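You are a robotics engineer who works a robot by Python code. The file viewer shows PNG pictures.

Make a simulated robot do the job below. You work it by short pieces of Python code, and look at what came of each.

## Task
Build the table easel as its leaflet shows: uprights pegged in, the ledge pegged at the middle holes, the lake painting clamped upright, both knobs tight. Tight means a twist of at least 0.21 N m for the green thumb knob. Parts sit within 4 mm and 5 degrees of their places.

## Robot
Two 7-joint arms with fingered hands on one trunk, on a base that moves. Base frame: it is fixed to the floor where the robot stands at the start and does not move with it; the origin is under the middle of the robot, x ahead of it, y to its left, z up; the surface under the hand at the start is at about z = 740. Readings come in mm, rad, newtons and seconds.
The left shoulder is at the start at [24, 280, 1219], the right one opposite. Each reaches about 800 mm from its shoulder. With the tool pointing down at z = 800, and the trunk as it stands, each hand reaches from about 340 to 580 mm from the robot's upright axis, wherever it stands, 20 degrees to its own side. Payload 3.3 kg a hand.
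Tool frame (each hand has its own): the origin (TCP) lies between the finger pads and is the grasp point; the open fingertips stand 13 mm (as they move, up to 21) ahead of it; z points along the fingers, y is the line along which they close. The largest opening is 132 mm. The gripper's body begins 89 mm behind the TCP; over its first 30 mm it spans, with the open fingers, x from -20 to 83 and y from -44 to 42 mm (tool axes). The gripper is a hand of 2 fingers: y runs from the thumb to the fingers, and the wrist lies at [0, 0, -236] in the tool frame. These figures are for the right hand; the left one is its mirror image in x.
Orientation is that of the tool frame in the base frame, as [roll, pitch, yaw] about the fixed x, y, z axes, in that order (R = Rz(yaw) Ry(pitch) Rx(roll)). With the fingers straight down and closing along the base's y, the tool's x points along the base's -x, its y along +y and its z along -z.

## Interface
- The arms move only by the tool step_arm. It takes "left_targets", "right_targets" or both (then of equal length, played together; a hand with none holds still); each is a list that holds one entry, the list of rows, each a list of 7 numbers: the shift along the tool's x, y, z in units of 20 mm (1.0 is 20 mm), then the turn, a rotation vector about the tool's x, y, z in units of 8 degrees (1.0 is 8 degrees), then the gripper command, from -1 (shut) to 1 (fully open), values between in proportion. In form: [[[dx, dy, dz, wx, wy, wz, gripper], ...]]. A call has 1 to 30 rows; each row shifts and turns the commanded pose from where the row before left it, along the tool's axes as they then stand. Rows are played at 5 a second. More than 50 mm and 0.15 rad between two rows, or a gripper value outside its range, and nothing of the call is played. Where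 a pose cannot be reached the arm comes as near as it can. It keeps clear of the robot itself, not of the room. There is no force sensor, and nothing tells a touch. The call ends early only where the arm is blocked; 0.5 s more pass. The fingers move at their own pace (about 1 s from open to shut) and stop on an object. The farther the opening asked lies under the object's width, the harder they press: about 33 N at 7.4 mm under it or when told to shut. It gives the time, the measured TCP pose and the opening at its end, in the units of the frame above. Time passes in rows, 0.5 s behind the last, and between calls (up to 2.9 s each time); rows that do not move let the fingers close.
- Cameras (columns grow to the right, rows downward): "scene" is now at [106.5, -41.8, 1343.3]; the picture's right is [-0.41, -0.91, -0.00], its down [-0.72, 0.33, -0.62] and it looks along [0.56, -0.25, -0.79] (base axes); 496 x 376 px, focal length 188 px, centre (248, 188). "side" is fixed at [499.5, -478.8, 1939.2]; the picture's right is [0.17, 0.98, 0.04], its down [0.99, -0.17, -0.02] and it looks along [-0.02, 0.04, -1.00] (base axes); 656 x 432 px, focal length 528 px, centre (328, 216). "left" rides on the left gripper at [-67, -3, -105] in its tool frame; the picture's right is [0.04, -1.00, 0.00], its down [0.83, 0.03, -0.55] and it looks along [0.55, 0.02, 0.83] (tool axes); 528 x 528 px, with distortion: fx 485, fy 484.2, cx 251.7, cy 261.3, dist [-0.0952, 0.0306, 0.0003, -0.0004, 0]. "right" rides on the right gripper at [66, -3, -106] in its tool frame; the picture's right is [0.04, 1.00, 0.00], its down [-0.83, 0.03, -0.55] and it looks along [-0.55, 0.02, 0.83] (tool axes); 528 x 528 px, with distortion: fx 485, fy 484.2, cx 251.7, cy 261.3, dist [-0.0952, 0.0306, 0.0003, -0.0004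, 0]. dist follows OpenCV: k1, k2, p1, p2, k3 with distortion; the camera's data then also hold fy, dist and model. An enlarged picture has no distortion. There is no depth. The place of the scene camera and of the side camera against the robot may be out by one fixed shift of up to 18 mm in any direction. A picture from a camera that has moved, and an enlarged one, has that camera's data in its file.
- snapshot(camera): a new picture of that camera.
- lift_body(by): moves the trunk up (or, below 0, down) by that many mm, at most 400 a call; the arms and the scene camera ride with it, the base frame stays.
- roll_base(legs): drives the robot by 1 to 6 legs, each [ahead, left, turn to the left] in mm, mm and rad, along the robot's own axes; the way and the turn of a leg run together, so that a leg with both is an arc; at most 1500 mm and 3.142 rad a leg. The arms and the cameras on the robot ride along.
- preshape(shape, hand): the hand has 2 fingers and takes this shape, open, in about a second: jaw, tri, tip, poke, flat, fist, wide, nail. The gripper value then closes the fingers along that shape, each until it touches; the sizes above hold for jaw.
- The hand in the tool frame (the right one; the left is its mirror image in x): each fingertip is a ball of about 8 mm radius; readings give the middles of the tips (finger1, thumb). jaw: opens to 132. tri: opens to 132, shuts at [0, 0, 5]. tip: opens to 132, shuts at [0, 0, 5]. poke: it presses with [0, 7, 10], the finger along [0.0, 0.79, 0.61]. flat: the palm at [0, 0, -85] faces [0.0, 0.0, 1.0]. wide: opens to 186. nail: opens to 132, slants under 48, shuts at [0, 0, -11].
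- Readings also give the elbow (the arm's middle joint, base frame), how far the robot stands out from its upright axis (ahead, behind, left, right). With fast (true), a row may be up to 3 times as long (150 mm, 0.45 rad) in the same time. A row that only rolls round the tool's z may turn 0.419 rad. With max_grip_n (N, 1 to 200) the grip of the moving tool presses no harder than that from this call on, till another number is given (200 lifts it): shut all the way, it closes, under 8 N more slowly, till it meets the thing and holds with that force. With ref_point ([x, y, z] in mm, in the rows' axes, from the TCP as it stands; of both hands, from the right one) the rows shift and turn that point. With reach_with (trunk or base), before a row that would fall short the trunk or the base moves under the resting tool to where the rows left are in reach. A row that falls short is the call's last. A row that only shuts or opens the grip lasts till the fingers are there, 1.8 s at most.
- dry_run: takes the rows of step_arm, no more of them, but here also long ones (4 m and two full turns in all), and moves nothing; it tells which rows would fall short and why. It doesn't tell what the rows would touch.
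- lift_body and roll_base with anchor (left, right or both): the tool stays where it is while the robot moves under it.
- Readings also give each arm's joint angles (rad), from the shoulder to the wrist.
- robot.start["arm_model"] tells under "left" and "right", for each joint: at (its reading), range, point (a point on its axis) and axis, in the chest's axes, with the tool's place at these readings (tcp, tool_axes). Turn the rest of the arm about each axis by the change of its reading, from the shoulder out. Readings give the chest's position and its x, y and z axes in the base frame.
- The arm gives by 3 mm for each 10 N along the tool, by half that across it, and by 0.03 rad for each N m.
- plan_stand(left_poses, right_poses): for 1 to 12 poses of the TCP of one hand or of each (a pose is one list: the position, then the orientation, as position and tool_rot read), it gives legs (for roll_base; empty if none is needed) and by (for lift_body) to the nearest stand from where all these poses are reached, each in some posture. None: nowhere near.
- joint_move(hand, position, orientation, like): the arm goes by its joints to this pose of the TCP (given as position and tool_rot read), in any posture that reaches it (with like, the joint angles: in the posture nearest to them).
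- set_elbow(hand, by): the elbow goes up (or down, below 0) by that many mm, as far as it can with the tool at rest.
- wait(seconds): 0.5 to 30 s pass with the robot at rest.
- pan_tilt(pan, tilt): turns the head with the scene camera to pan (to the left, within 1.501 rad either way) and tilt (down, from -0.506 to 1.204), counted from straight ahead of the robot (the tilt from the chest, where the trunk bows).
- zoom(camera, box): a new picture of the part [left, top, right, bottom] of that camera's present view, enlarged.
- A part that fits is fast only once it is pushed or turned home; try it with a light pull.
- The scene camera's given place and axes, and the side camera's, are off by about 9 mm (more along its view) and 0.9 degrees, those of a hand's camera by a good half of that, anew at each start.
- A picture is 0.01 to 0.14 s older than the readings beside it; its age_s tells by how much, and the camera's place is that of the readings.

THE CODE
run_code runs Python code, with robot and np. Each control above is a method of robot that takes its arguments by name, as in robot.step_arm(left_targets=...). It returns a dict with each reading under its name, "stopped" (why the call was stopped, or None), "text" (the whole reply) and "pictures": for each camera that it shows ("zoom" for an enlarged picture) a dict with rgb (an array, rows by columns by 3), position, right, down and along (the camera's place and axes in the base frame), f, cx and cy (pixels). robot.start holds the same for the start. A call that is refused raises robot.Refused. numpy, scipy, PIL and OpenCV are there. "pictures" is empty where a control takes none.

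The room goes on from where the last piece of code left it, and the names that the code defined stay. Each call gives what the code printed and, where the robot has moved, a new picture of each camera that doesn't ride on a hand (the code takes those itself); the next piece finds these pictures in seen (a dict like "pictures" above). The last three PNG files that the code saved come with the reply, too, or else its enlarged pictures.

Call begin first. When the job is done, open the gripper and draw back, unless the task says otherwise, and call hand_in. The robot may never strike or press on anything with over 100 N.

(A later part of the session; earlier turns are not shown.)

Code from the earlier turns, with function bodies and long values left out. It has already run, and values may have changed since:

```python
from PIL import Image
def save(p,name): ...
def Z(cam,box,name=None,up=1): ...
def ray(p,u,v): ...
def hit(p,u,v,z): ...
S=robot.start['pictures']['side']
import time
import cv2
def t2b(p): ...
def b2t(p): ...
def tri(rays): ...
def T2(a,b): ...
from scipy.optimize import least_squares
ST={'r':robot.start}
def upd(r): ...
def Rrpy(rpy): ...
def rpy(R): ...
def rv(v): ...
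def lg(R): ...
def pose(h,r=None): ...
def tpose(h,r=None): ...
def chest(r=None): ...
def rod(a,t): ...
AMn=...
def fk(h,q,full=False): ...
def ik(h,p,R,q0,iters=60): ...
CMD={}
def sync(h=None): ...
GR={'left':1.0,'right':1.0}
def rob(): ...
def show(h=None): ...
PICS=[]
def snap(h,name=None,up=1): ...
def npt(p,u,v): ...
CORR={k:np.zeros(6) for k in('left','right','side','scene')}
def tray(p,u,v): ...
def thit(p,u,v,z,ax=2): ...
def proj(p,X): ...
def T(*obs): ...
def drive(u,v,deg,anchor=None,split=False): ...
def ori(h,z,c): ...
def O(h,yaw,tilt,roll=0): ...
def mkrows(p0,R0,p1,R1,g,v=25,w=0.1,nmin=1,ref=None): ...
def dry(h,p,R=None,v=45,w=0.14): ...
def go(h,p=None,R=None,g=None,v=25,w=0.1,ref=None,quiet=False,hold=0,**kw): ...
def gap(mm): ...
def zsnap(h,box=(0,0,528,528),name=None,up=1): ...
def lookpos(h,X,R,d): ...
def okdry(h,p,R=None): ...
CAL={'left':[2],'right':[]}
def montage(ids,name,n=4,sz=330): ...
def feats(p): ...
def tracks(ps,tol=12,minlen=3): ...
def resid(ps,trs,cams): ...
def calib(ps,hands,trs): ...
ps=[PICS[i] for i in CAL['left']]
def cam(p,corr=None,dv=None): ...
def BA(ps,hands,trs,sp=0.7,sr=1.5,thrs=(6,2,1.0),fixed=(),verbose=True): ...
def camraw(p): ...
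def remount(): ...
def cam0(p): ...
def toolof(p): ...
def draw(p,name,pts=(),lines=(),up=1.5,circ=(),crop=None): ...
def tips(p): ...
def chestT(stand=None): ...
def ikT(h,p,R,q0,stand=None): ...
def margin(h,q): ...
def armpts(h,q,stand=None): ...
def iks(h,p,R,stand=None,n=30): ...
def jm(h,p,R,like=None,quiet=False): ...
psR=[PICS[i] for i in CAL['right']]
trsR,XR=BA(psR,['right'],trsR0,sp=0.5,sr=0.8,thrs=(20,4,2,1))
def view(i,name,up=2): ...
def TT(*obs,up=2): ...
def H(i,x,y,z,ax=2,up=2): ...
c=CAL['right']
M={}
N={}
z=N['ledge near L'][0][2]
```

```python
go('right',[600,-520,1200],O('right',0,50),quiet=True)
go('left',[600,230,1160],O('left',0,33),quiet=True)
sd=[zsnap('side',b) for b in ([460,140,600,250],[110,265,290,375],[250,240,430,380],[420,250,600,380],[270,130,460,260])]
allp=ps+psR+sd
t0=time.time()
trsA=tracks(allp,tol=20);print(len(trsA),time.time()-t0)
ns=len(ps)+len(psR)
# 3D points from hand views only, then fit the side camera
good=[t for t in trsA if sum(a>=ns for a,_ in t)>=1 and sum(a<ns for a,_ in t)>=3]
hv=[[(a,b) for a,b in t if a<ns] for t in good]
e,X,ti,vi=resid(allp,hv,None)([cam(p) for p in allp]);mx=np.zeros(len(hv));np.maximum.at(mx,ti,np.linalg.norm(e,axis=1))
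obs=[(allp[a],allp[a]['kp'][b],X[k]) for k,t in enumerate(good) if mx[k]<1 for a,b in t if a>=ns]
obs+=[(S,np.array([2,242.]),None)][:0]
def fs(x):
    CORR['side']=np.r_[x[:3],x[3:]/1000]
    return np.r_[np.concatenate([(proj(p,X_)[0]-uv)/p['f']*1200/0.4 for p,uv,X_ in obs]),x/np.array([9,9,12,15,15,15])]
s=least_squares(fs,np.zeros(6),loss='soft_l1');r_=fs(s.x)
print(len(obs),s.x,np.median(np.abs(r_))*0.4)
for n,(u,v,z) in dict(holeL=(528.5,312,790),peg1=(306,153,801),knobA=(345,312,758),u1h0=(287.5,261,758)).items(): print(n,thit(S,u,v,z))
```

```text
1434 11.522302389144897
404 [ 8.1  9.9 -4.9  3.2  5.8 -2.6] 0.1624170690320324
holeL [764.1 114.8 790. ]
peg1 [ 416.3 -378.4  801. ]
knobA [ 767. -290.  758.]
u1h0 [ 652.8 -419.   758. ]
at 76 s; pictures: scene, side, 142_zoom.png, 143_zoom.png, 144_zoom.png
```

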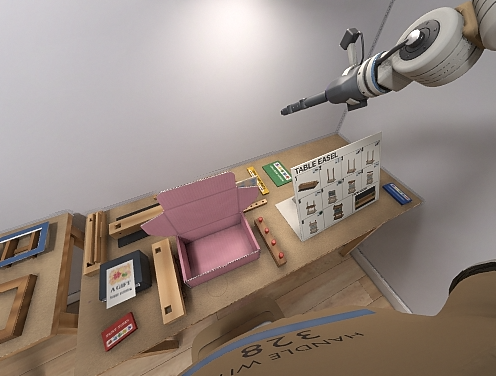

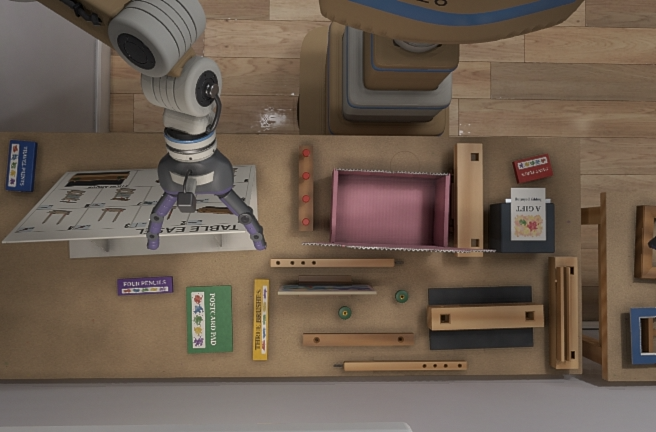

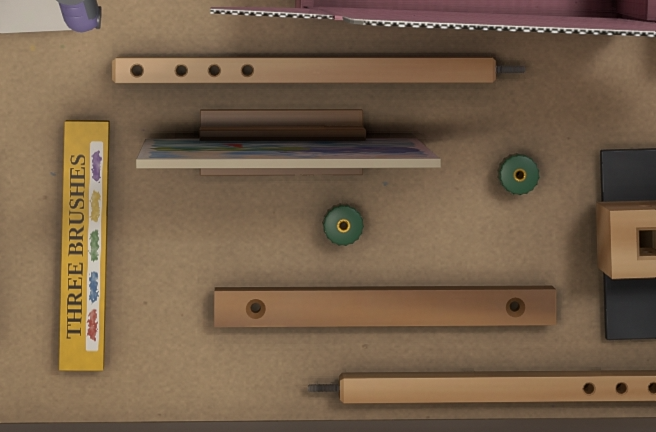

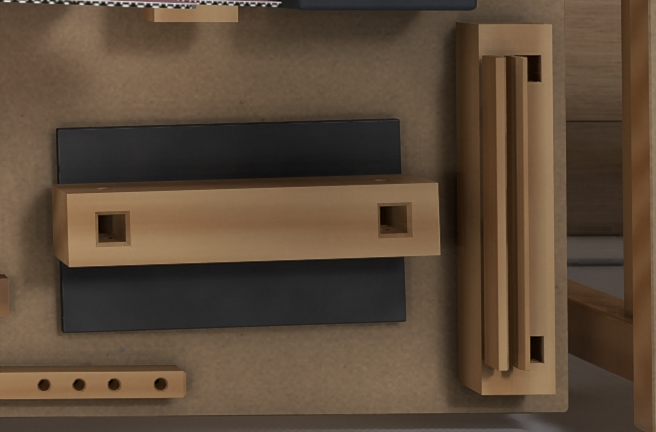

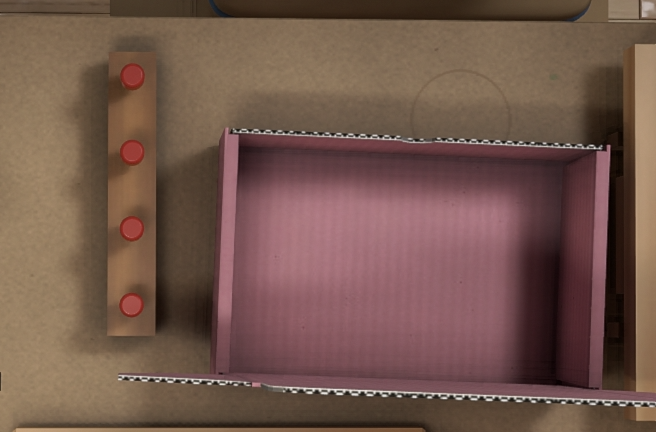

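```python
def ortho(p,o,ex,ey,xr,yr,s=3,grid=10,name=None):
    xs=np.arange(xr[0],xr[1],1/s);ys=np.arange(yr[0],yr[1],1/s)
    G=np.array(o,float)+xs[None,:,None]*np.array(ex,float)+ys[:,None,None]*np.array(ey,float)
    uv=proj(p,G.reshape(-1,3)).reshape(len(ys),len(xs),2).astype(np.float32)
    im=cv2.remap(p['rgb'],uv[...,0],uv[...,1],cv2.INTER_CUBIC)
    if grid:
        ov=im.copy()
        for x in np.arange(np.ceil(xr[0]/grid)*grid,xr[1],grid):
            X_=int(round((x-xr[0])*s));cv2.line(ov,(X_,0),(X_,len(ys)),(255,255,0) if x%(5*grid)==0 else (0,255,255),1)
        for y in np.arange(np.ceil(yr[0]/grid)*grid,yr[1],grid):
            Y=int(round((y-yr[0])*s));cv2.line(ov,(0,Y),(len(xs),Y),(255,255,0) if y%(5*grid)==0 else (0,255,255),1)
        im=cv2.addWeighted(im,0.72,ov,0.28,0)
        for x in np.arange(np.ceil(xr[0]/grid/2)*grid*2,xr[1],grid*2): cv2.putText(im,'%g'%x,(int((x-xr[0])*s)+1,11),0,0.38,(255,255,255),1)
        for y in np.arange(np.ceil(yr[0]/grid/2)*grid*2,yr[1],grid*2): cv2.putText(im,'%g'%y,(1,int((y-yr[0])*s)-1),0,0.38,(255,255,255),1)
    if name: Image.fromarray(im).save(name)
    return im
def zat(h,X,half,name=None,up=1):
    base=S if h=='side' else snap(h)
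    uv=proj(base,X)[0];H_,W_=base['rgb'].shape[:2];hx=half*W_/H_
    cx=np.clip(uv[0],hx,W_-hx);cy=np.clip(uv[1],half,H_-half)
    return zsnap(h,(cx-hx,cy-half,cx+hx,cy+half),name,up)
R=O('right',0,80);print(dry('right',[740,-480,1200],R))
go('right',[740,-480,1200],R)
ims=[]
for sh,g in (('jaw',40),('jaw',18),('tip',40),('tip',18),('nail',40),('nail',18)):
    if ST['r']['right_shape']!=sh: upd(robot.preshape(shape=sh,hand='right'))
    go('right',g=gap(g),hold=3,quiet=True);tp,tR=tpose('right')
    z=zat('side',tp-tR[:,2]*50,65)
    im=ortho(z,tp,-tR[:,1],-tR[:,2],(-75,75),(-30,120),s=2.4);cv2.putText(im,sh+str(g),(150,30),0,0.6,(255,0,0),2);ims.append(im)
    print(sh,g,ST['r']['right_finger_gap'],ST['r']['right_fingertips'])
Image.fromarray(np.vstack([np.hstack(ims[0::2]),np.hstack(ims[1::2])])).save('a.png')
```

```text
every row is in reach
right fingertips at the last pose, as now bent (base frame): [[641.0, -672.0, 1199.0], [666.0, -527.0, 1199.0]]
right [ 739.4 -478.3 1199.2] z [0.98, -0.0, -0.18] y [-0.0, -1.0, 0.0] gap 132.1  err [-0.6  1.7 -0.8] rot(mrad) [-2.5 10.3 -2.7] 
   q [1.72, 1.08, -1.95, 2.05, 0.03, -0.94, -2.99] elb [ 330.2 -672.  1311.7]
robot [ 149.2 -152.6    0.2] chest z 1300.3 t 77.9 stopped None
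jaw 40 39.5 [[-0.3, 27.6, 4.8], [0.3, -27.9, 5.5]]
jaw 18 17.9 [[-0.6, 15.8, 5.5], [0.3, -17.5, 5.3]]
tip 40 40.6 [[0.1, 27.8, 4.6], [0.1, -27.9, 4.0]]
tip 18 18.0 [[0.4, 17.3, 5.6], [0.0, -17.1, 5.2]]
nail 40 36.5 [[0.5, 26.9, -11.0], [0.3, -27.6, -10.8]]
nail 18 18.7 [[0.6, 16.5, -11.1], [0.2, -18.2, -11.0]]
at 93 s; pictures: scene, side, a.png
```

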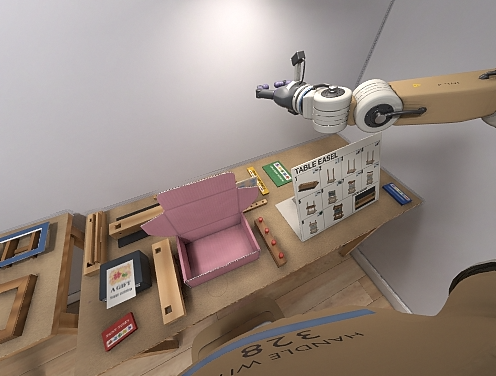

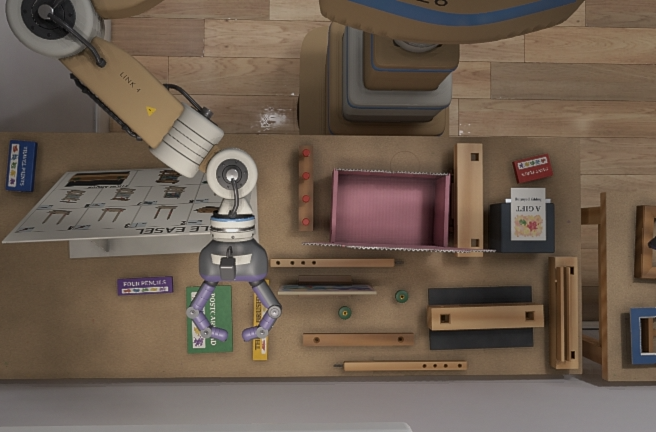

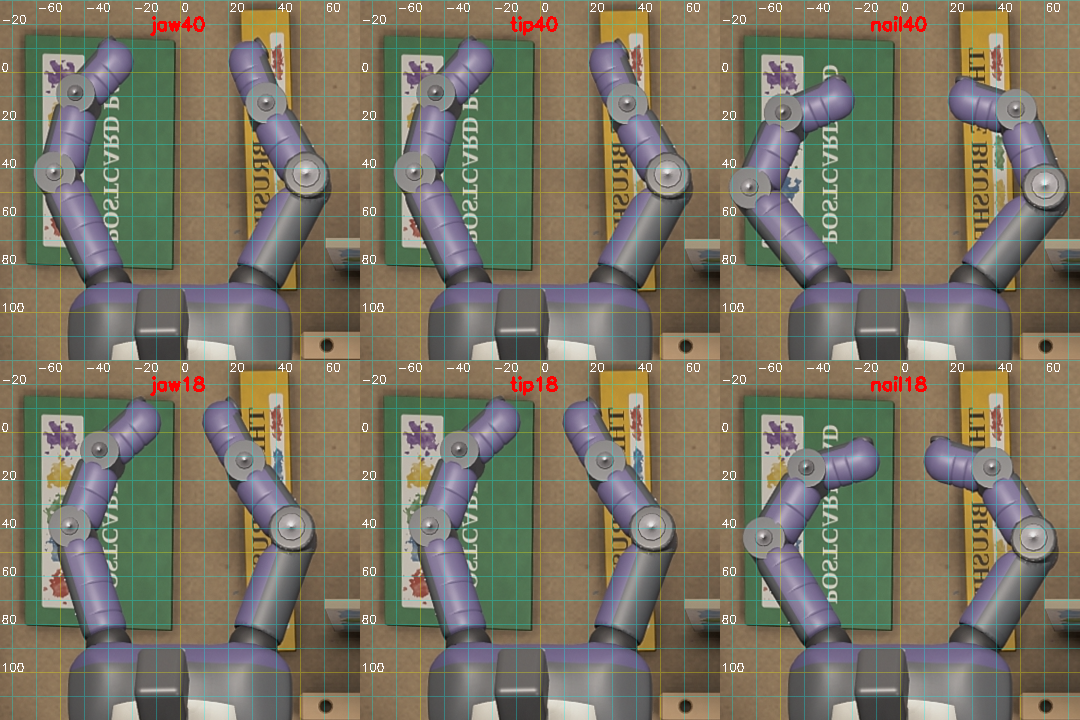

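```python
upd(robot.preshape(shape='jaw',hand='right'));GR['right']=1.0
go('right',[700,-480,1200],O('right',0,55),quiet=True)
tp,tR=tpose('right')
r=robot.snapshot(camera='scene');sc=r['pictures']['scene'];sc['hand']='scene'
uv=proj(sc,tp-tR[:,2]*170)[0];z=zsnap('scene',(uv[0]-75,max(0,uv[1]-57),uv[0]+75,max(0,uv[1]-57)+114))
ortho(z,tp,-tR[:,2],-tR[:,0],(-30,400),(-110,110),s=2.4,name='a.png')
z1=zsnap('side',(545,300,656,400),'b.png',1.5)
print(z1['id'])
go('left',[640,280,1000],O('left',0,50),quiet=True)
s=snap('left','c.png',2);print(s['id'])
```

```text
44
45
at 98 s; pictures: scene, side, a.png, b.png, c.png
```

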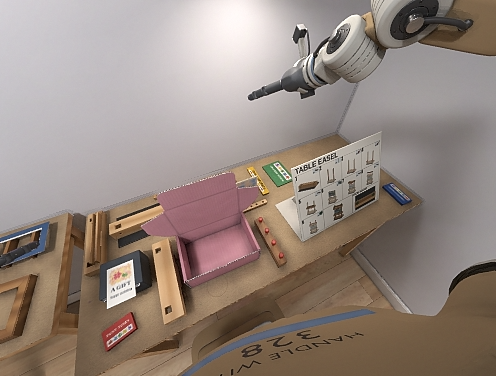

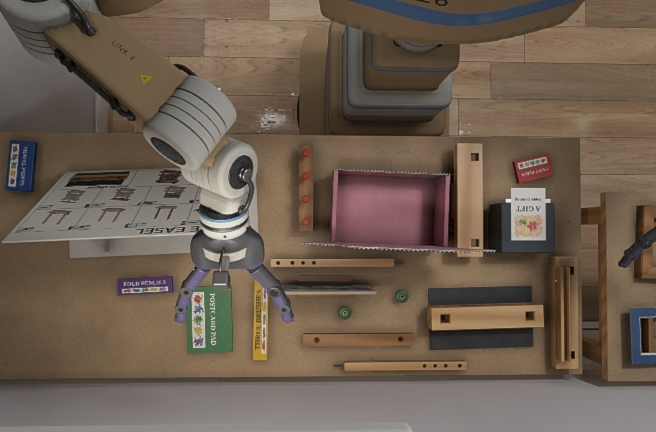

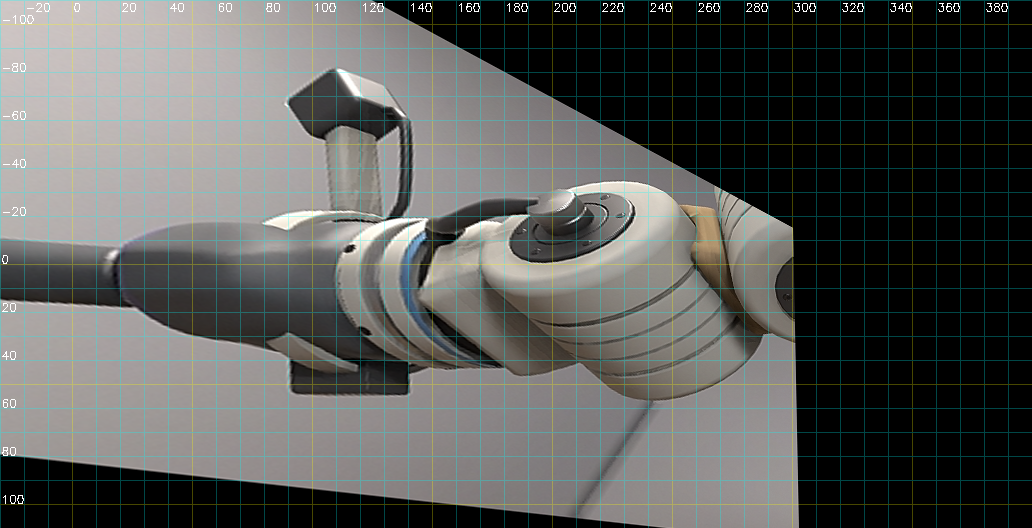

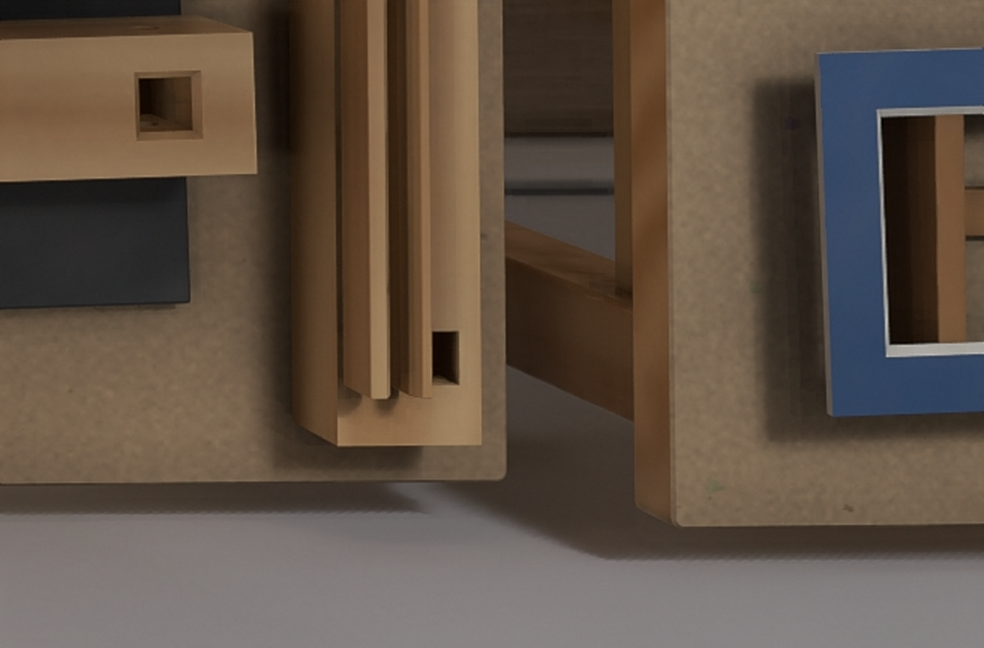

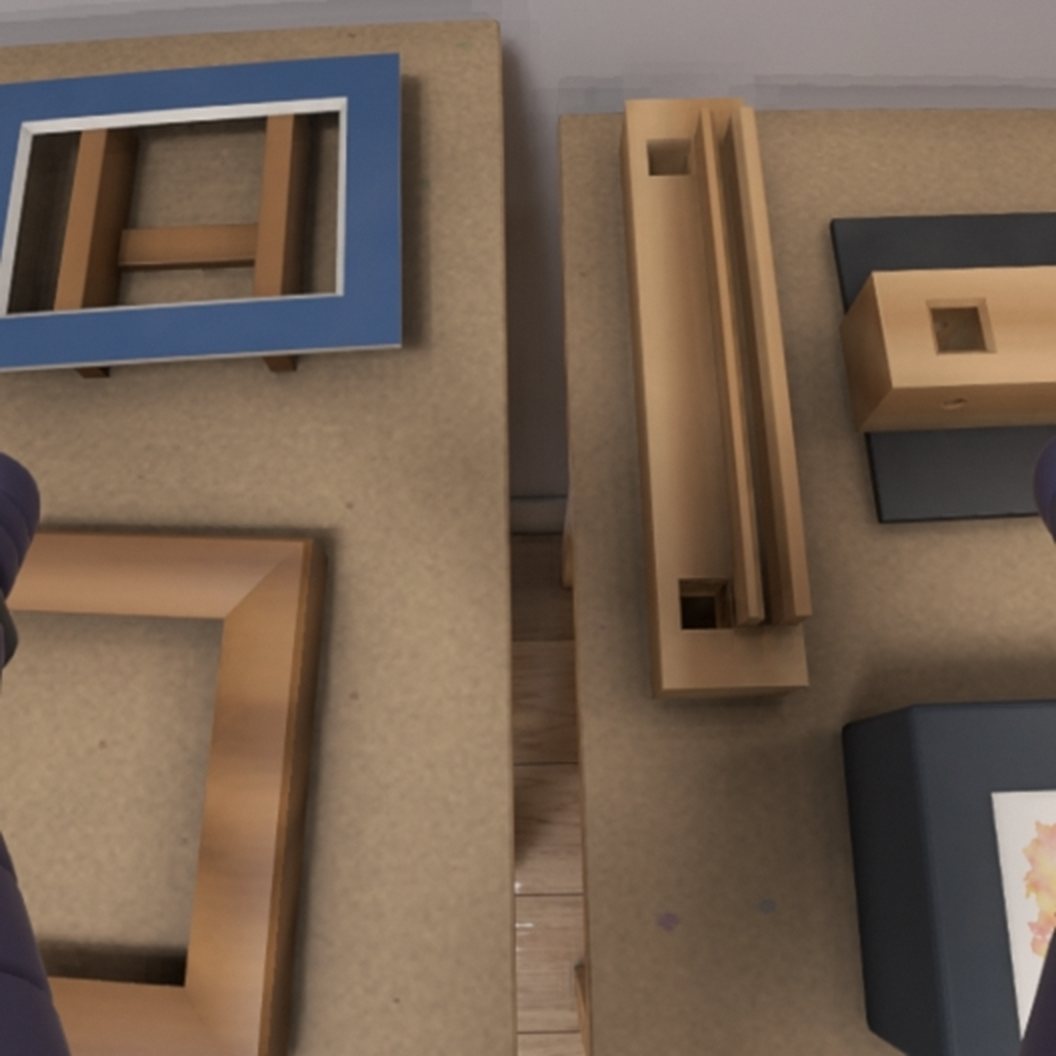

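```python
z1=PICS[44];s=PICS[45]
f=lambda x,y:((x+.5)/1.5-.5,(y+.5)/1.5-.5)
print('floor line',thit(z1,*f(560,135),0),H(45,540,533,0))
for zz in (60,80,100,120): print(zz,thit(z1,*f(560,193),zz),H(45,540,495,zz))
print('table2 corner',T((z1,*f(675,525)),(s,497/2,21/2),(PICS[2],107/2,180/2)))
print('table1 corner',T((z1,*f(505,480)),(s,561/2,115/2),(PICS[2],191/2,239/2)))
print('ledge far L',T((z1,*f(481,445)),(s,625/2,100/2),(PICS[2],214/2,235/2)))
upd(robot.pan_tilt(pan=-0.5,tilt=1.1))
r=robot.snapshot(camera='scene');sc=r['pictures']['scene'];sc['hand']='scene'
uv=proj(sc,[490,-379,780])[0];z=zsnap('scene',(uv[0]-41,uv[1]-31,uv[0]+41,uv[1]+31),'a.png',2)
```

```text
floor line [921.6 689.   -0. ] [921.6 268.4   0. ]
60 [943.5 655.6  60. ] [949.6 268.   60. ]
80 [939.7 644.6  80. ] [943.1 268.2  80. ]
100 [935.9 633.6 100. ] [936.5 268.5 100. ]
120 [932.  622.7 120. ] [930.  268.7 120. ]
table2 corner (array([915.2, 289.2, 796.8]), array([0.5, 0.2, 0.5]))
table1 corner (array([915.2, 261.8, 737.2]), array([1. , 0.6, 1.1]))
ledge far L (array([894.1, 235.5, 771.1]), array([0.6, 0.3, 0.8]))
at 100 s; pictures: scene, side, a.png
```

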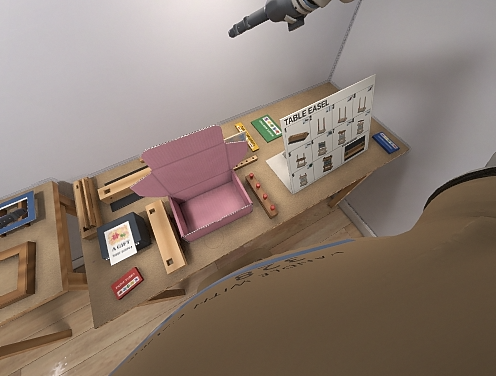

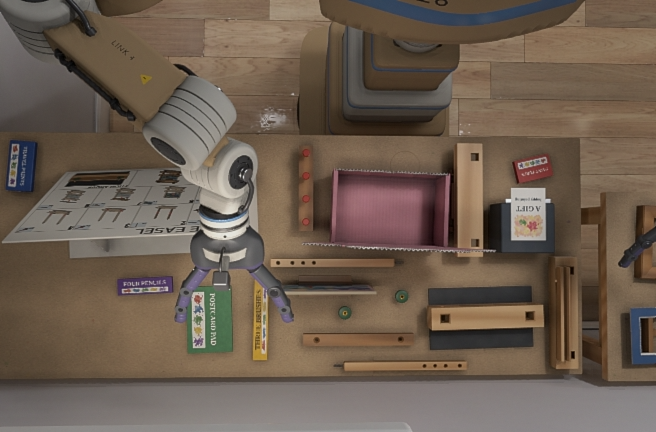

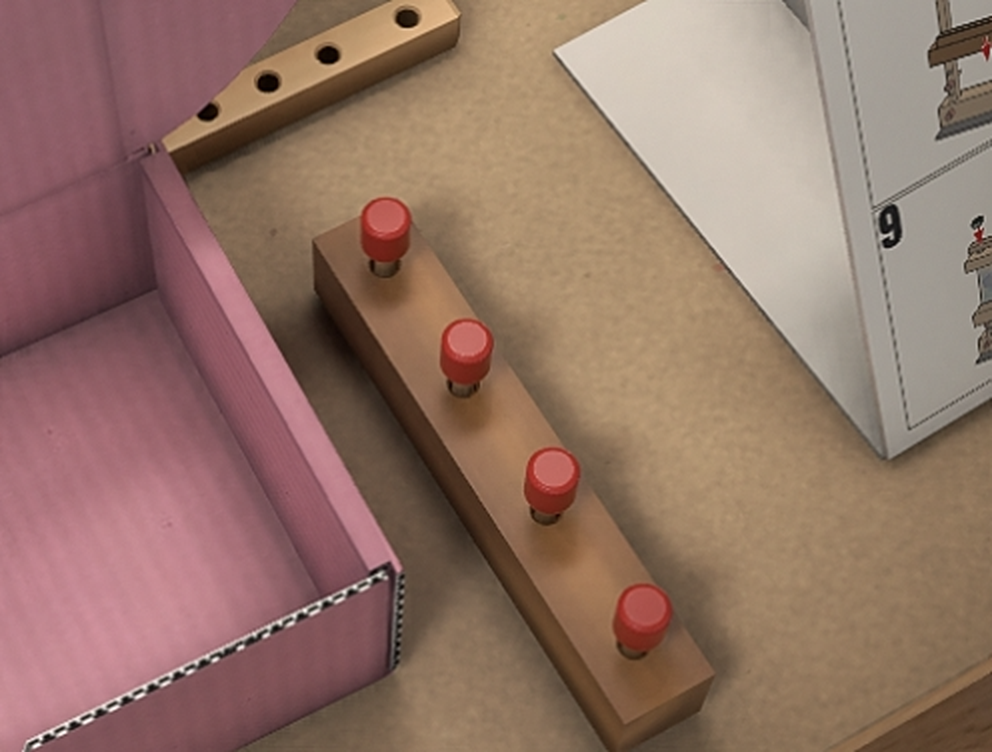

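```python
z2=zsnap('side',(280,0,500,145),'a.png',1.5)
p0=dict(PICS[0]);o,R=cam0(PICS[0]);Rz=rv([0,0,np.radians(0.2-10.0)])
p0['c0']=(Rz@(o-[-1.7,-1.2,0])+[149.2,-152.6,0],Rz@R)
draw(p0,'b.png',up=1.5)
```

```text
at 100 s; pictures: a.png, b.png
```

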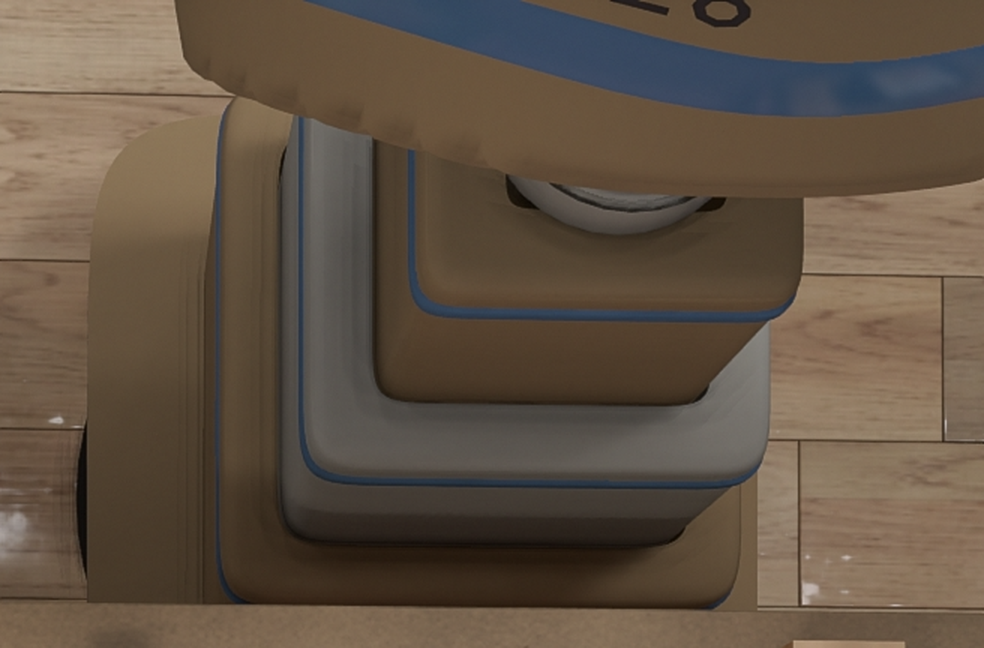

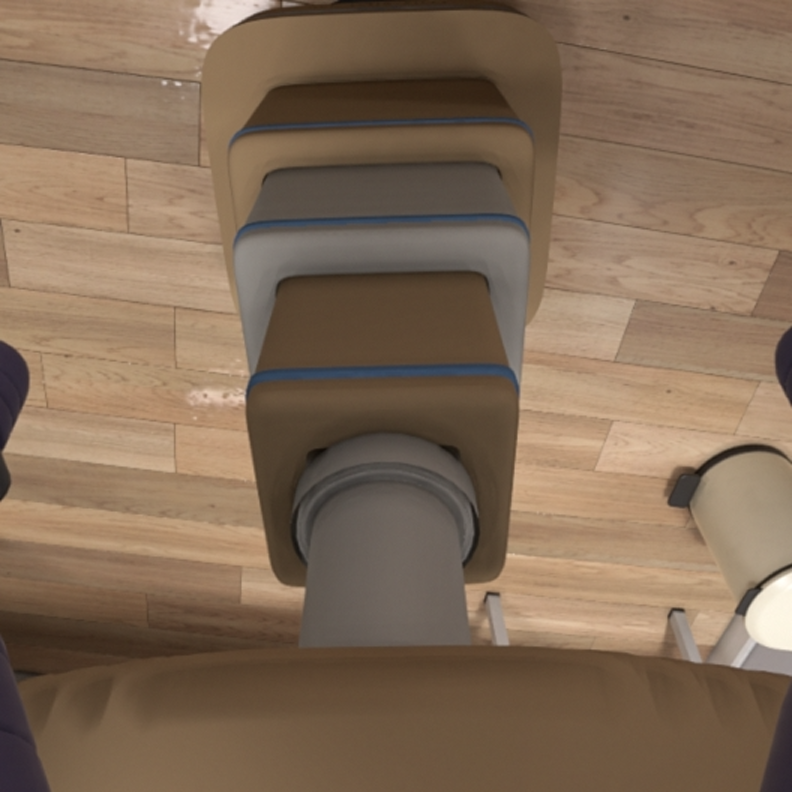

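```python
for n,a,b in (('top R',(420,305),(512,375)),('top L',(788,308),(254,379)),('grey R',(312,472),(523,223)),('grey L',(757,474),(241,231)),('low R',(228,592),(527,125)),('low L',(728,597),(236,134))):
    x,e=T((z2,*f(*a)),(p0,*f(*b)));print(n,x-[149.2,-152.6,0],e)
for zz in(150,200,250): print('base',zz,thit(p0,*f(380,8),zz)-[149.2,-152.6,0],thit(p0,*f(562,80),zz)-[149.2,-152.6,0],thit(z2,*f(88,400),zz)-[149.2,-152.6,0])
print('table front',thit(z2,*f(100,603),740),thit(z2,*f(950,612),740))
print('leg',TT((2,60,840),(9,120,325)),TT((7,330,700),(9,212,317)))
print(H(7,330,700,0),H(9,212,317,0),H(45,580,965,0))
```

```text
top R [ 95.7 -85.4 848.3] [2.1 2.1]
top L [ 90.9  89.2 837.5] [5. 5.]
grey R [ 131.7 -120.1  666.8] [1.3 1.3]
grey L [131.1 121.  667.2] [5.2 5.2]
low R [ 161.5 -156.2  459.7] [3.3 3.3]
low L [172.4 146.6 509.6] [6.2 6.2]
base 150 [256.1  -2.6 150. ] [ 154.7 -260.1  150. ] [ -45.8 -248.   150. ]
base 200 [260.4  -3.  200. ] [ 163.6 -248.8  200. ] [ -32.5 -247.4  200. ]
base 250 [264.7  -3.4 250. ] [ 172.5 -237.4  250. ] [ -19.1 -246.8  250. ]
table front [ 365.8 -387.1  740. ] [366.4  54.4 740. ]
leg (array([569.7, 338.4, 654.5]), array([4.8, 4.8])) (array([598.7, 263.7, 735.2]), array([10.1, 10.1]))
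[462.2 681.8   0. ] [500.6 472.2   0. ] [439.  237.4   0. ]
at 100 s; pictures: none, as the robot has not moved
```

```python
def onlid(i,x,y):
    o,d=tray(PICS[i],(x+.5)/2-.5,(y+.5)/2-.5);n=np.array([1,-0.038,0]);return o+d*((np.array([611,-313,0])-o)@n)/(d@n)
for a in((286,679),(330,700),(375,742),(412,795),(401,881),(158,880),(100,950),(50,1040)): print(onlid(28,*a))
print(onlid(30,0,535),onlid(30,195,692))
ortho(PICS[29],[611,-313,0],[-0.038,-1,0],[0,0,-1],(-200,100),(-1080,-730),s=2,name='a.png')
view(26,'b.png')
```

```text
[ 610.6 -323.2  823.4]
[ 609.8 -344.9  833.2]
[ 608.9 -368.3  860.2]
[ 608.2 -386.6  893.5]
[ 608.2 -387.   946.6]
[ 611.  -313.8  972.4]
[ 611.2 -308.5 1005.4]
[ 611.2 -308.3 1037.5]
[ 612.9 -264.3 1057.3] [ 611.2 -307.8 1043.7]
at 100 s; pictures: a.png, b.png
```

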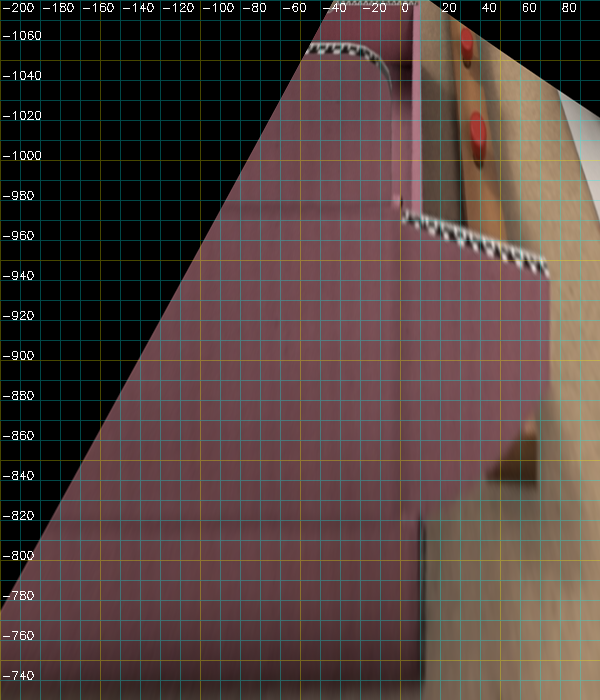

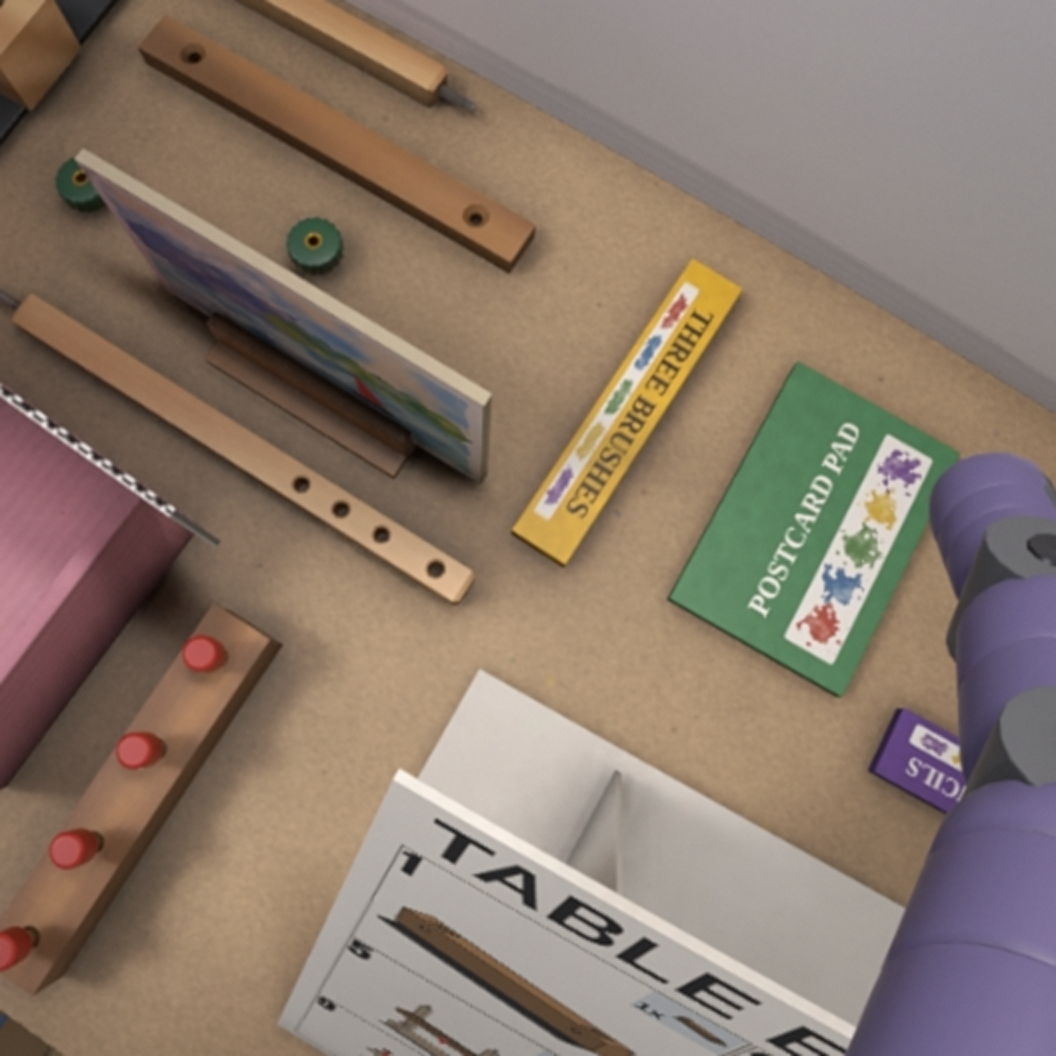

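```python
print('leaf TL',TT((21,654,625),(26,400,770)),'BL',TT((21,578,833),(26,280,1025)),'rib',TT((21,720,517),(26,618,770)),'pencils',TT((21,910,411),(26,870,770)),H(21,912,349,752),'brush',TT((21,541,378),(26,513,531)),TT((21,613,71),(26,741,288)),'pad',TT((21,690,364),(26,670,598)))
print('holder',TT((21,354,568),(26,213,603)),TT((21,414,569),(26,272,639)))
print('leaf TR',thit(S,2,242,1008),thit(S,246,255.5,1008))
OB={}
def box(n,lo,hi,R=None,o=None):
    lo=np.array(lo,float);hi=np.array(hi,float);OB[n]=('b',(lo+hi)/2,(hi-lo)/2,np.eye(3) if R is None else R,np.zeros(3) if o is None else np.array(o,float))
def Rz(d): return rv([0,0,np.radians(d)])
box('table',[366,-1120,640],[914,261,740]);box('table2',[490,289,700],[915,1400,832]);box('wall',[935,-2000,0],[1500,2000,3000]);box('wallR',[-1000,-2000,0],[1500,-1130,3000])
box('pbox',[-158,-124,740],[2,124,828],Rz(-2.2),[616,-199,0])
box('gift',[515,42,740],[633,164,816]);box('card',[490,66,810],[606,144,817]);box('clamp',[386,-47,740],[642,12,796]);box('ledge',[643,184,740],[894,236,798])
box('painting',[706,-436,740],[714,-235,873]);box('pholder',[685,-395,740],[735,-276,750])
box('pegs',[398,-395,740],[584,-364,768])
for i,u in enumerate((416,466,516,566)): box('peg%d'%(i+1),[u-8,-387,740],[u+8,-371,802])
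box('bar',[816,-384,740],[842,-134,756]);box('knobA',[755,-304,740],[783,-276,758]);box('knobB',[718,-175,740],[746,-147,758])
box('u1',[647,-458,740],[666,-157,758]);box('u2',[879,-315,740],[897,-12,758]);box('brush',[690,-497,740],[868,-465,754]);box('pad',[700,-650,740],[850,-548,750]);box('pencils',[676,-800,740],[712,-675,753])
BO=np.array([774.9,22.8,0]);BR=Rz(1.4)
box('base',[-24,-125,740],[24,125,791],BR,BO);box('plate',[-61,-120,740],[61,120,743],BR,BO)
tl=np.arctan2(590-433,1008-742);box('leaflet',[-3,-905,0],[4,-484,312],rv([0,tl,0]),[433,0,742]);box('leafbase',[432,-905,740],[628,-484,744]);box('leafrib',[480,-850,740],[620,-555,800]);box('leafrib2',[500,-850,740],[575,-555,920])
LID=np.array([(124,740),(124,823),(146,833),(170,860),(188,893),(188,949),(115,975),(111,1040),(100,1058)],float);LID=np.r_[LID,LID[::-1]*[-1,1]]
OB['lid']=('l',)
def sdf(n,P):
    ob=OB[n]
    if ob[0]=='b':
        q=np.abs((P-ob[4])@ob[3]-ob[1])-ob[2];return np.linalg.norm(np.maximum(q,0),axis=1)+np.minimum(q.max(1),0)
    L=(P-[615.5,-199,0])@Rz(-2.2);w=L[:,1:];a=LID;b=np.roll(LID,-1,0);e=b-a
    t=np.clip(((w[:,None]-a)*e).sum(2)/(e*e).sum(1),0,1);d=np.linalg.norm(w[:,None]-a-t[...,None]*e,axis=2).min(1)
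    cr=((a[:,1]>w[:,1:2])!=(b[:,1]>w[:,1:2]))&(w[:,:1]<a[:,0]+(w[:,1:2]-a[:,1])*e[:,0]/np.where(e[:,1]==0,1e-9,e[:,1]))
    d[cr.sum(1)%2==1]=0
    return np.hypot(np.maximum(np.abs(L[:,0])-2,0),d)
def handsph(h,g):
    S_=[];sx=1 if h=='right' else -1
    for s in(1,-1):
        k=g/132
        ch=[(g/2+8,5,8.3),(g/2+(24 if s>0 else 18)-k*(16 if s>0 else 10),-10-6*k,9),(41+0.30*g-k*k*14,-41-4*k,11),(27,-86,10)]
        for j,(a,b) in enumerate(zip(ch[:-1],ch[1:])):
            for t in np.linspace(0,1,4 if j else 3)[:-1]:
                y,z,r=np.array(a)*(1-t)+np.array(b)*t;S_.append((0,s*y,z,r,0 if (j==0 and t==0) else 1))
    for y in(-24,-12,0,12,24):
        for z in(-108,-120): S_.append((0,y,z,22,2))
    for z in(-145,-160,-175,-190): S_.append((0,0,z,32,3))
    for z in(-122,-140,-155): S_.append((-30*sx,0,z,12,4))
    for x,z,r in((70,-112,17),(68,-126,17),(50,-122,13),(35,-122,13),(50,-140,6)): S_.append((x*sx,-3,z,r,5))
    return np.array(S_,float)
PN=['tip','finger','palm','flange','block','camera','wrist','forearm','upper']
def spheres(h,p,R,g,q=None,stand=None):
    s=handsph(h,g);P=np.array(p,float)+s[:,:3]@R.T;r=s[:,3];k=s[:,4]
    if q is None:
        E=[(p-R[:,2]*210,38,6),(p-R[:,2]*236,52,6)]
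    else:
        c,Rc=chestT(stand);pp,RR,J,A=fk(h,q,True);J=c+J@Rc.T+(p-(c+Rc@pp));A=A@Rc.T
        E=[(p-R[:,2]*210,38,6)]+[(J[5]+A[5]*t,39,6) for t in(-20,0,20)]+[(J[4]+A[4]*t,47,6) for t in(-22,0,22)]+[(J[4]+(J[3]-J[4])*t,50,7) for t in np.linspace(0.2,0.8,5)]+[(J[3],75,7)]+[(J[3]+(J[1]-J[3])*t,65,8) for t in np.linspace(0.2,1,5)]
    return np.r_[P,[e[0] for e in E]],np.r_[r,[e[1] for e in E]],np.r_[k,[e[2] for e in E]].astype(int)
def clear(h,p,R,g,q=None,stand=None,skip=(),top=4,notip=True):
    P,r,k=spheres(h,np.array(p,float),R,g,q,stand)
    out=[]
    for n in OB:
        if n in skip: continue
        d=sdf(n,P)-r
        if notip and n=='table': d=np.where(k==0,1e3,d)
        i=d.argmin();out.append((round(float(d[i])),n,PN[k[i]]))
    return sorted(out)[:top]
for h in('left','right'): print(clear(h,*tpose(h),132,ST['r'][h+'_joint angles']))
# near upright: grip at the foot end
for v in(-448,-452):
  for t in(0,15,30,45):
    for ro in(0,180):
        R=O('right',90,t,ro);print(v,t,ro,clear('right',np.array([656.5,v,750])-5*R[:,2],R,32,skip=('u1',),top=3))
```

```text
leaf TL (array([ 586.9, -486.8, 1002.4]), array([0.1, 0.1])) BL (array([ 434.8, -495.3,  742.4]), array([0.2, 0.2])) rib (array([ 621.5, -568.3,  745.9]), array([0.4, 0.4])) pencils (array([ 685.5, -670.9,  761.1]), array([0.1, 0.1])) [ 722.4 -674.9  752. ] brush (array([ 695. , -462.2,  748.8]), array([0.3, 0.3])) (array([ 869.7, -495.2,  758.7]), array([0.2, 0.2])) pad (array([ 707.3, -546.4,  750.7]), array([0.3, 0.3]))
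holder (array([ 585.7, -366.2,  784.5]), array([0.4, 0.4])) (array([ 586.3, -397.5,  779.9]), array([0.2, 0.2]))
leaf TR [ 605.  -902.8 1008. ] [ 628.4 -483.5 1008. ]
[(156, 'table2', 'tip'), (178, 'gift', 'tip'), (186, 'card', 'tip'), (190, 'ledge', 'tip')]
[(189, 'lid', 'tip'), (210, 'leaflet', 'tip'), (222, 'wall', 'tip'), (298, 'leafrib2', 'tip')]
-448 0 0 [(1, 'painting', 'finger'), (9, 'brush', 'finger'), (10, 'table', 'finger')]
-448 0 180 [(1, 'painting', 'finger'), (10, 'brush', 'finger'), (10, 'table', 'finger')]
-448 15 0 [(7, 'brush', 'finger'), (9, 'table', 'finger'), (11, 'painting', 'finger')]
-448 15 180 [(8, 'brush', 'finger'), (9, 'table', 'finger'), (12, 'painting', 'finger')]
-448 30 0 [(4, 'brush', 'finger'), (8, 'table', 'finger'), (15, 'painting', 'finger')]
-448 30 180 [(5, 'brush', 'finger'), (8, 'table', 'finger'), (18, 'painting', 'finger')]
-448 45 0 [(0, 'brush', 'finger'), (7, 'table', 'finger'), (18, 'painting', 'finger')]
-448 45 180 [(1, 'brush', 'finger'), (7, 'table', 'finger'), (19, 'painting', 'finger')]
-452 0 0 [(5, 'brush', 'finger'), (5, 'painting', 'finger'), (10, 'table', 'finger')]
-452 0 180 [(5, 'painting', 'finger'), (6, 'brush', 'finger'), (10, 'table', 'finger')]
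-452 15 0 [(3, 'brush', 'finger'), (9, 'table', 'finger'), (15, 'leaflet', 'wrist')]
-452 15 180 [(4, 'brush', 'finger'), (9, 'table', 'finger'), (15, 'leaflet', 'wrist')]
-452 30 0 [(1, 'brush', 'finger'), (8, 'table', 'finger'), (19, 'painting', 'finger')]
-452 30 180 [(2, 'brush', 'finger'), (8, 'table', 'finger'), (21, 'painting', 'finger')]
-452 45 0 [(-1, 'brush', 'finger'), (7, 'table', 'finger'), (18, 'leafbase', 'finger')]
-452 45 180 [(-1, 'brush', 'finger'), (7, 'table', 'finger'), (18, 'leafbase', 'finger')]
at 100 s; pictures: none, as the robot has not moved
```

```python
tl=np.arctan2(587-435,1002-742);box('leaflet',[-3,-420,0],[4,3,303],Rz(2.5)@rv([0,tl,0]),[435,-495,742]);box('leafbase',[0,-420,740],[193,2,744],Rz(2.5),[435,-495,0])
box('leafrib',[30,-360,740],[185,-76,800],Rz(2.5),[435,-495,0]);box('leafrib2',[90,-360,740],[165,-76,930],Rz(2.5),[435,-495,0])
box('brush',[694,-497,740],[870,-462,756]);box('pencils',[685,-800,740],[723,-670,762]);box('pegs',[398,-395,740],[586,-364,775])
def umax(d):
    t=np.radians(d);return 356-(110*(abs(np.cos(t))+abs(np.sin(t)))+25)
def ikopt(h,p,R,q0,stand=None,n=12):
    c,Rc=chestT(stand);pl=Rc.T@(np.array(p,float)-c);Rl=Rc.T@R;g=AMn[h]['rng']
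    q,e=ik(h,pl,Rl,q0,40)
    if e>1: return q,e
    cost=lambda q:np.sum(np.exp(-4*(q-g[:,0]))+np.exp(-4*(g[:,1]-q)))
    st=0.25
    for i in range(n):
        pp,RR,P,A=fk(h,q,True);J=np.r_[np.cross(A,pp-P).T,300*A.T];nv=np.linalg.svd(J)[2][-1]
        gr=(-4*np.exp(-4*(q-g[:,0]))+4*np.exp(-4*(g[:,1]-q)))@nv
        q2,e2=ik(h,pl,Rl,q-nv*np.sign(gr)*st,8)
        if e2<1 and cost(q2)<cost(q): q=q2
        else:
            st/=2.5
            if st<0.03: break
    return q,e
SEEDS=[[1.8,0.5,-1.8,1.5,-1.0,0,0],[1.8,0.5,-1.8,1.5,-1.0,0,-2],[1.8,0.5,-1.8,1.5,-1.0,0,2],[0.6,0.3,-0.3,1.2,0,-1,-2],[0.6,0.3,-0.3,1.2,0,-1,0],[0.6,0.3,-0.3,1.2,0,-1,2],[0.5,1.5,-1,1.2,-0.5,-0.5,0]]
def chain(h,poses,stand=None,seeds=SEEDS,g=40,skip=(),verbose=False):
    best=None
    for s in seeds:
        q=np.array(s,float);qs=[];m=9;cl=[];prev=None
        for p,R in poses:
            if prev is not None:
                for pp,RR in mkrows(*prev,np.array(p,float),R,0,150,0.6)[1][:-1]:
                    q,e=ikopt(h,pp,RR,q,stand,3);m=min(m,margin(h,q) if e<1 else -e/100)
            q,e=ikopt(h,p,R,q,stand);prev=(np.array(p,float),R)
            m=min(m,margin(h,q) if e<1 else -e/100);qs.append(q)
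            if m<0: m-=(len(poses)-len(qs));break
            P,r,k=spheres(h,np.array(p,float),R,g,q,stand);P=P[k>=6];r=r[k>=6]
            cl.append(min(((sdf(n,P)-r).min(),n) for n in OB if n not in skip))
        sc=min(m,min(cl)[0]/100 if cl else m)
        if best is None or sc>best[0]: best=(sc,m,min(cl) if cl else None,qs)
    if verbose:
        print('score %.2f margin %.2f'%best[:2],best[2])
        for q in best[3]: print('  ',np.round(q,2).tolist())
    return best
def tipat(X,R): return np.array(X,float)-5*R[:,2]
Rdrag=O('left',180,-16)
print(clear('left',tipat([911,-160,750],Rdrag),Rdrag,90),clear('left',tipat([893,-160,750],Rdrag),Rdrag,90,skip=('u2',)))
box('u2',[864,-315,740],[882,-12,758])
for cy in(90,-90):
    Rg=rv([0,-np.radians(7),0])@O('left',cy,0);print(Rg[:,2],clear('left',tipat([873,-256,751],Rg),Rg,26))
t0=time.time()
for d in(-35,-55,-75):
  for v in(-300,-400):
    for cz in(1230,1300):
        st=(umax(d),v,d,cz);res=[]
        for cy in(90,-90):
            Rg=rv([0,-np.radians(7),0])@O('left',cy,0)
            b=chain('left',[(tipat([911,-160,750],Rdrag),Rdrag),(tipat([873,-256,751],Rg),Rg),([873,-20,1060],O('left',cy,0)),([775,-72,1050],O('left',180,0))],st,SEEDS[:3])
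            res.append((round(b[0],2),round(b[1],2),b[2] and (round(b[2][0]),b[2][1])))
        print(np.round(st),res)
print(time.time()-t0)
```

```text
[(3, 'u2', 'finger'), (11, 'table', 'finger'), (16, 'wall', 'tip'), (55, 'bar', 'finger')] [(11, 'table', 'finger'), (34, 'wall', 'tip'), (38, 'bar', 'finger'), (46, 'plate', 'finger')]
[ 0.1  0.  -1. ] [(-6, 'bar', 'finger'), (4, 'u2', 'tip'), (7, 'table', 'finger'), (9, 'wall', 'finger')]
[ 0.1  0.  -1. ] [(-3, 'bar', 'finger'), (4, 'u2', 'tip'), (7, 'table', 'finger'), (9, 'wall', 'finger')]
[ 178. -300.  -35. 1230.] [(-2.28, -2.28, (-10, 'lid')), (-2.28, -2.28, (-13, 'lid'))]
[ 178. -300.  -35. 1300.] [(-3.32, -3.32, None), (-3.32, -3.32, None)]
[ 178. -400.  -35. 1230.] [(-2.25, -2.25, (-1, 'lid')), (-2.25, -2.25, (-3, 'lid'))]
[ 178. -400.  -35. 1300.] [(-3.29, -3.29, None), (-3.29, -3.29, None)]
[ 178. -300.  -55. 1230.] [(np.float64(0.08), 0.24, (8, 'wall')), (np.float64(0.07), 0.24, (7, 'wall'))]
[ 178. -300.  -55. 1300.] [(0.08, 0.08, (9, 'wall')), (np.float64(0.08), 0.08, (8, 'wall'))]
[ 178. -400.  -55. 1230.] [(np.float64(0.07), 0.19, (7, 'wall')), (np.float64(0.06), 0.18, (6, 'wall'))]
[ 178. -400.  -55. 1300.] [(np.float64(0.08), 0.31, (8, 'wall')), (np.float64(0.06), 0.31, (6, 'wall'))]
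[ 196. -300.  -75. 1230.] [(0.14, 0.14, (19, 'wall')), (-0.26, -0.26, (6, 'wall'))]
[ 196. -300.  -75. 1300.] [(np.float64(0.16), 0.26, (16, 'wall')), (-1.76, -1.76, (28, 'wall'))]
[ 196. -400.  -75. 1230.] [(-0.27, -0.27, (4, 'wall')), (np.float64(0.04), 0.1, (4, 'wall'))]
[ 196. -400.  -75. 1300.] [(np.float64(0.04), 0.15, (4, 'wall')), (np.float64(0.04), 0.15, (4, 'wall'))]
3.416374444961548
at 100 s; pictures: none, as the robot has not moved
```

```python
print('bin',thit(PICS[0],*f(690,490),0),thit(PICS[0],*f(760,447),0),'rack',thit(PICS[0],*f(492,595),0),thit(PICS[0],*f(675,610),0))
def chk(h,p,R,g=None,skip=(),top=3,v=20):
    "min clearance along the straight path, arm posture followed from the present one"
    p0,R0=CMD[h];q=np.array(ST['r'][h+'_joint angles']);g=(GR[h]+1)*66 if g is None else g;res={}
    for pp,RR in mkrows(p0,R0,np.array(p,float),R,0,v,0.1)[1]:
        q,e=ikopt(h,pp,RR,q,None,2)
        for d,n,k in clear(h,pp,RR,g,q,None,skip,top=6):
            if n not in res or d<res[n][0]: res[n]=(d,n,k)
    return sorted(res.values())[:top]
def now(h,skip=()): return clear(h,*tpose(h),ST['r'][h+'_finger_gap'],np.array(ST['r'][h+'_joint angles']),skip=skip,top=3)
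def mv(h,p=None,R=None,minc=8,skip=(),**kw):
    p=CMD[h][0] if p is None else np.array(p,float);R=CMD[h][1] if R is None else R
    c=chk(h,p,R,skip=skip);ok,tx=okdry(h,p,R)
    if c[0][0]<minc or not ok: print('NOT MOVED',c,tx[:400]);raise RuntimeError('check')
    r=go(h,p,R,**kw)
    if not kw.get('quiet'): print('   path',c,'now',now(h,skip))
    return r
box('u2',[879,-315,740],[897,-12,758])
mv('right',[520,-380,1180],O('right',20,10))
mv('left',[600,150,1170],O('left',20,20))
```

```text
bin [-638.9 -800.6    0. ] [-498.  -912.1    0. ] rack [-1046.2  -426.5     0. ] [-1043.9  -921.4     0. ]
right [ 520.3 -380.  1180.7] z [0.16, 0.06, -0.99] y [0.34, -0.94, 0.0] gap 132.2  err [0.3 0.  0.7] rot(mrad) [-1.1  1.2 -1.5] 
   q [2.45, 0.59, -2.0, 2.03, -1.24, 0.52, -2.07] elb [ 345.1 -570.  1487. ]
robot [ 149.2 -152.6    0.2] chest z 1297.8 t 101.9 stopped None
   path [(128, 'lid', 'tip'), (168, 'leaflet', 'tip'), (237, 'wall', 'tip')] now [(156, 'lid', 'tip'), (170, 'leaflet', 'tip'), (264, 'leafrib2', 'tip')]
left [ 601.3  148.6 1171.6] z [0.32, 0.11, -0.94] y [-0.34, 0.94, -0.0] gap 131.2  err [ 1.3 -1.4  1.6] rot(mrad) [-1.4 -0.4 -4.3] 
   q [2.39, 0.55, -2.14, 1.85, -1.29, 0.27, -1.61] elb [ 359.8  266.1 1476.7]
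robot [ 149.2 -152.6    0.2] chest z 1297.6 t 104.8 stopped None
   path [(171, 'table2', 'tip'), (191, 'gift', 'tip'), (195, 'lid', 'tip')] now [(201, 'lid', 'tip'), (290, 'wall', 'camera'), (334, 'table2', 'tip')]
at 105 s; pictures: scene, side
```

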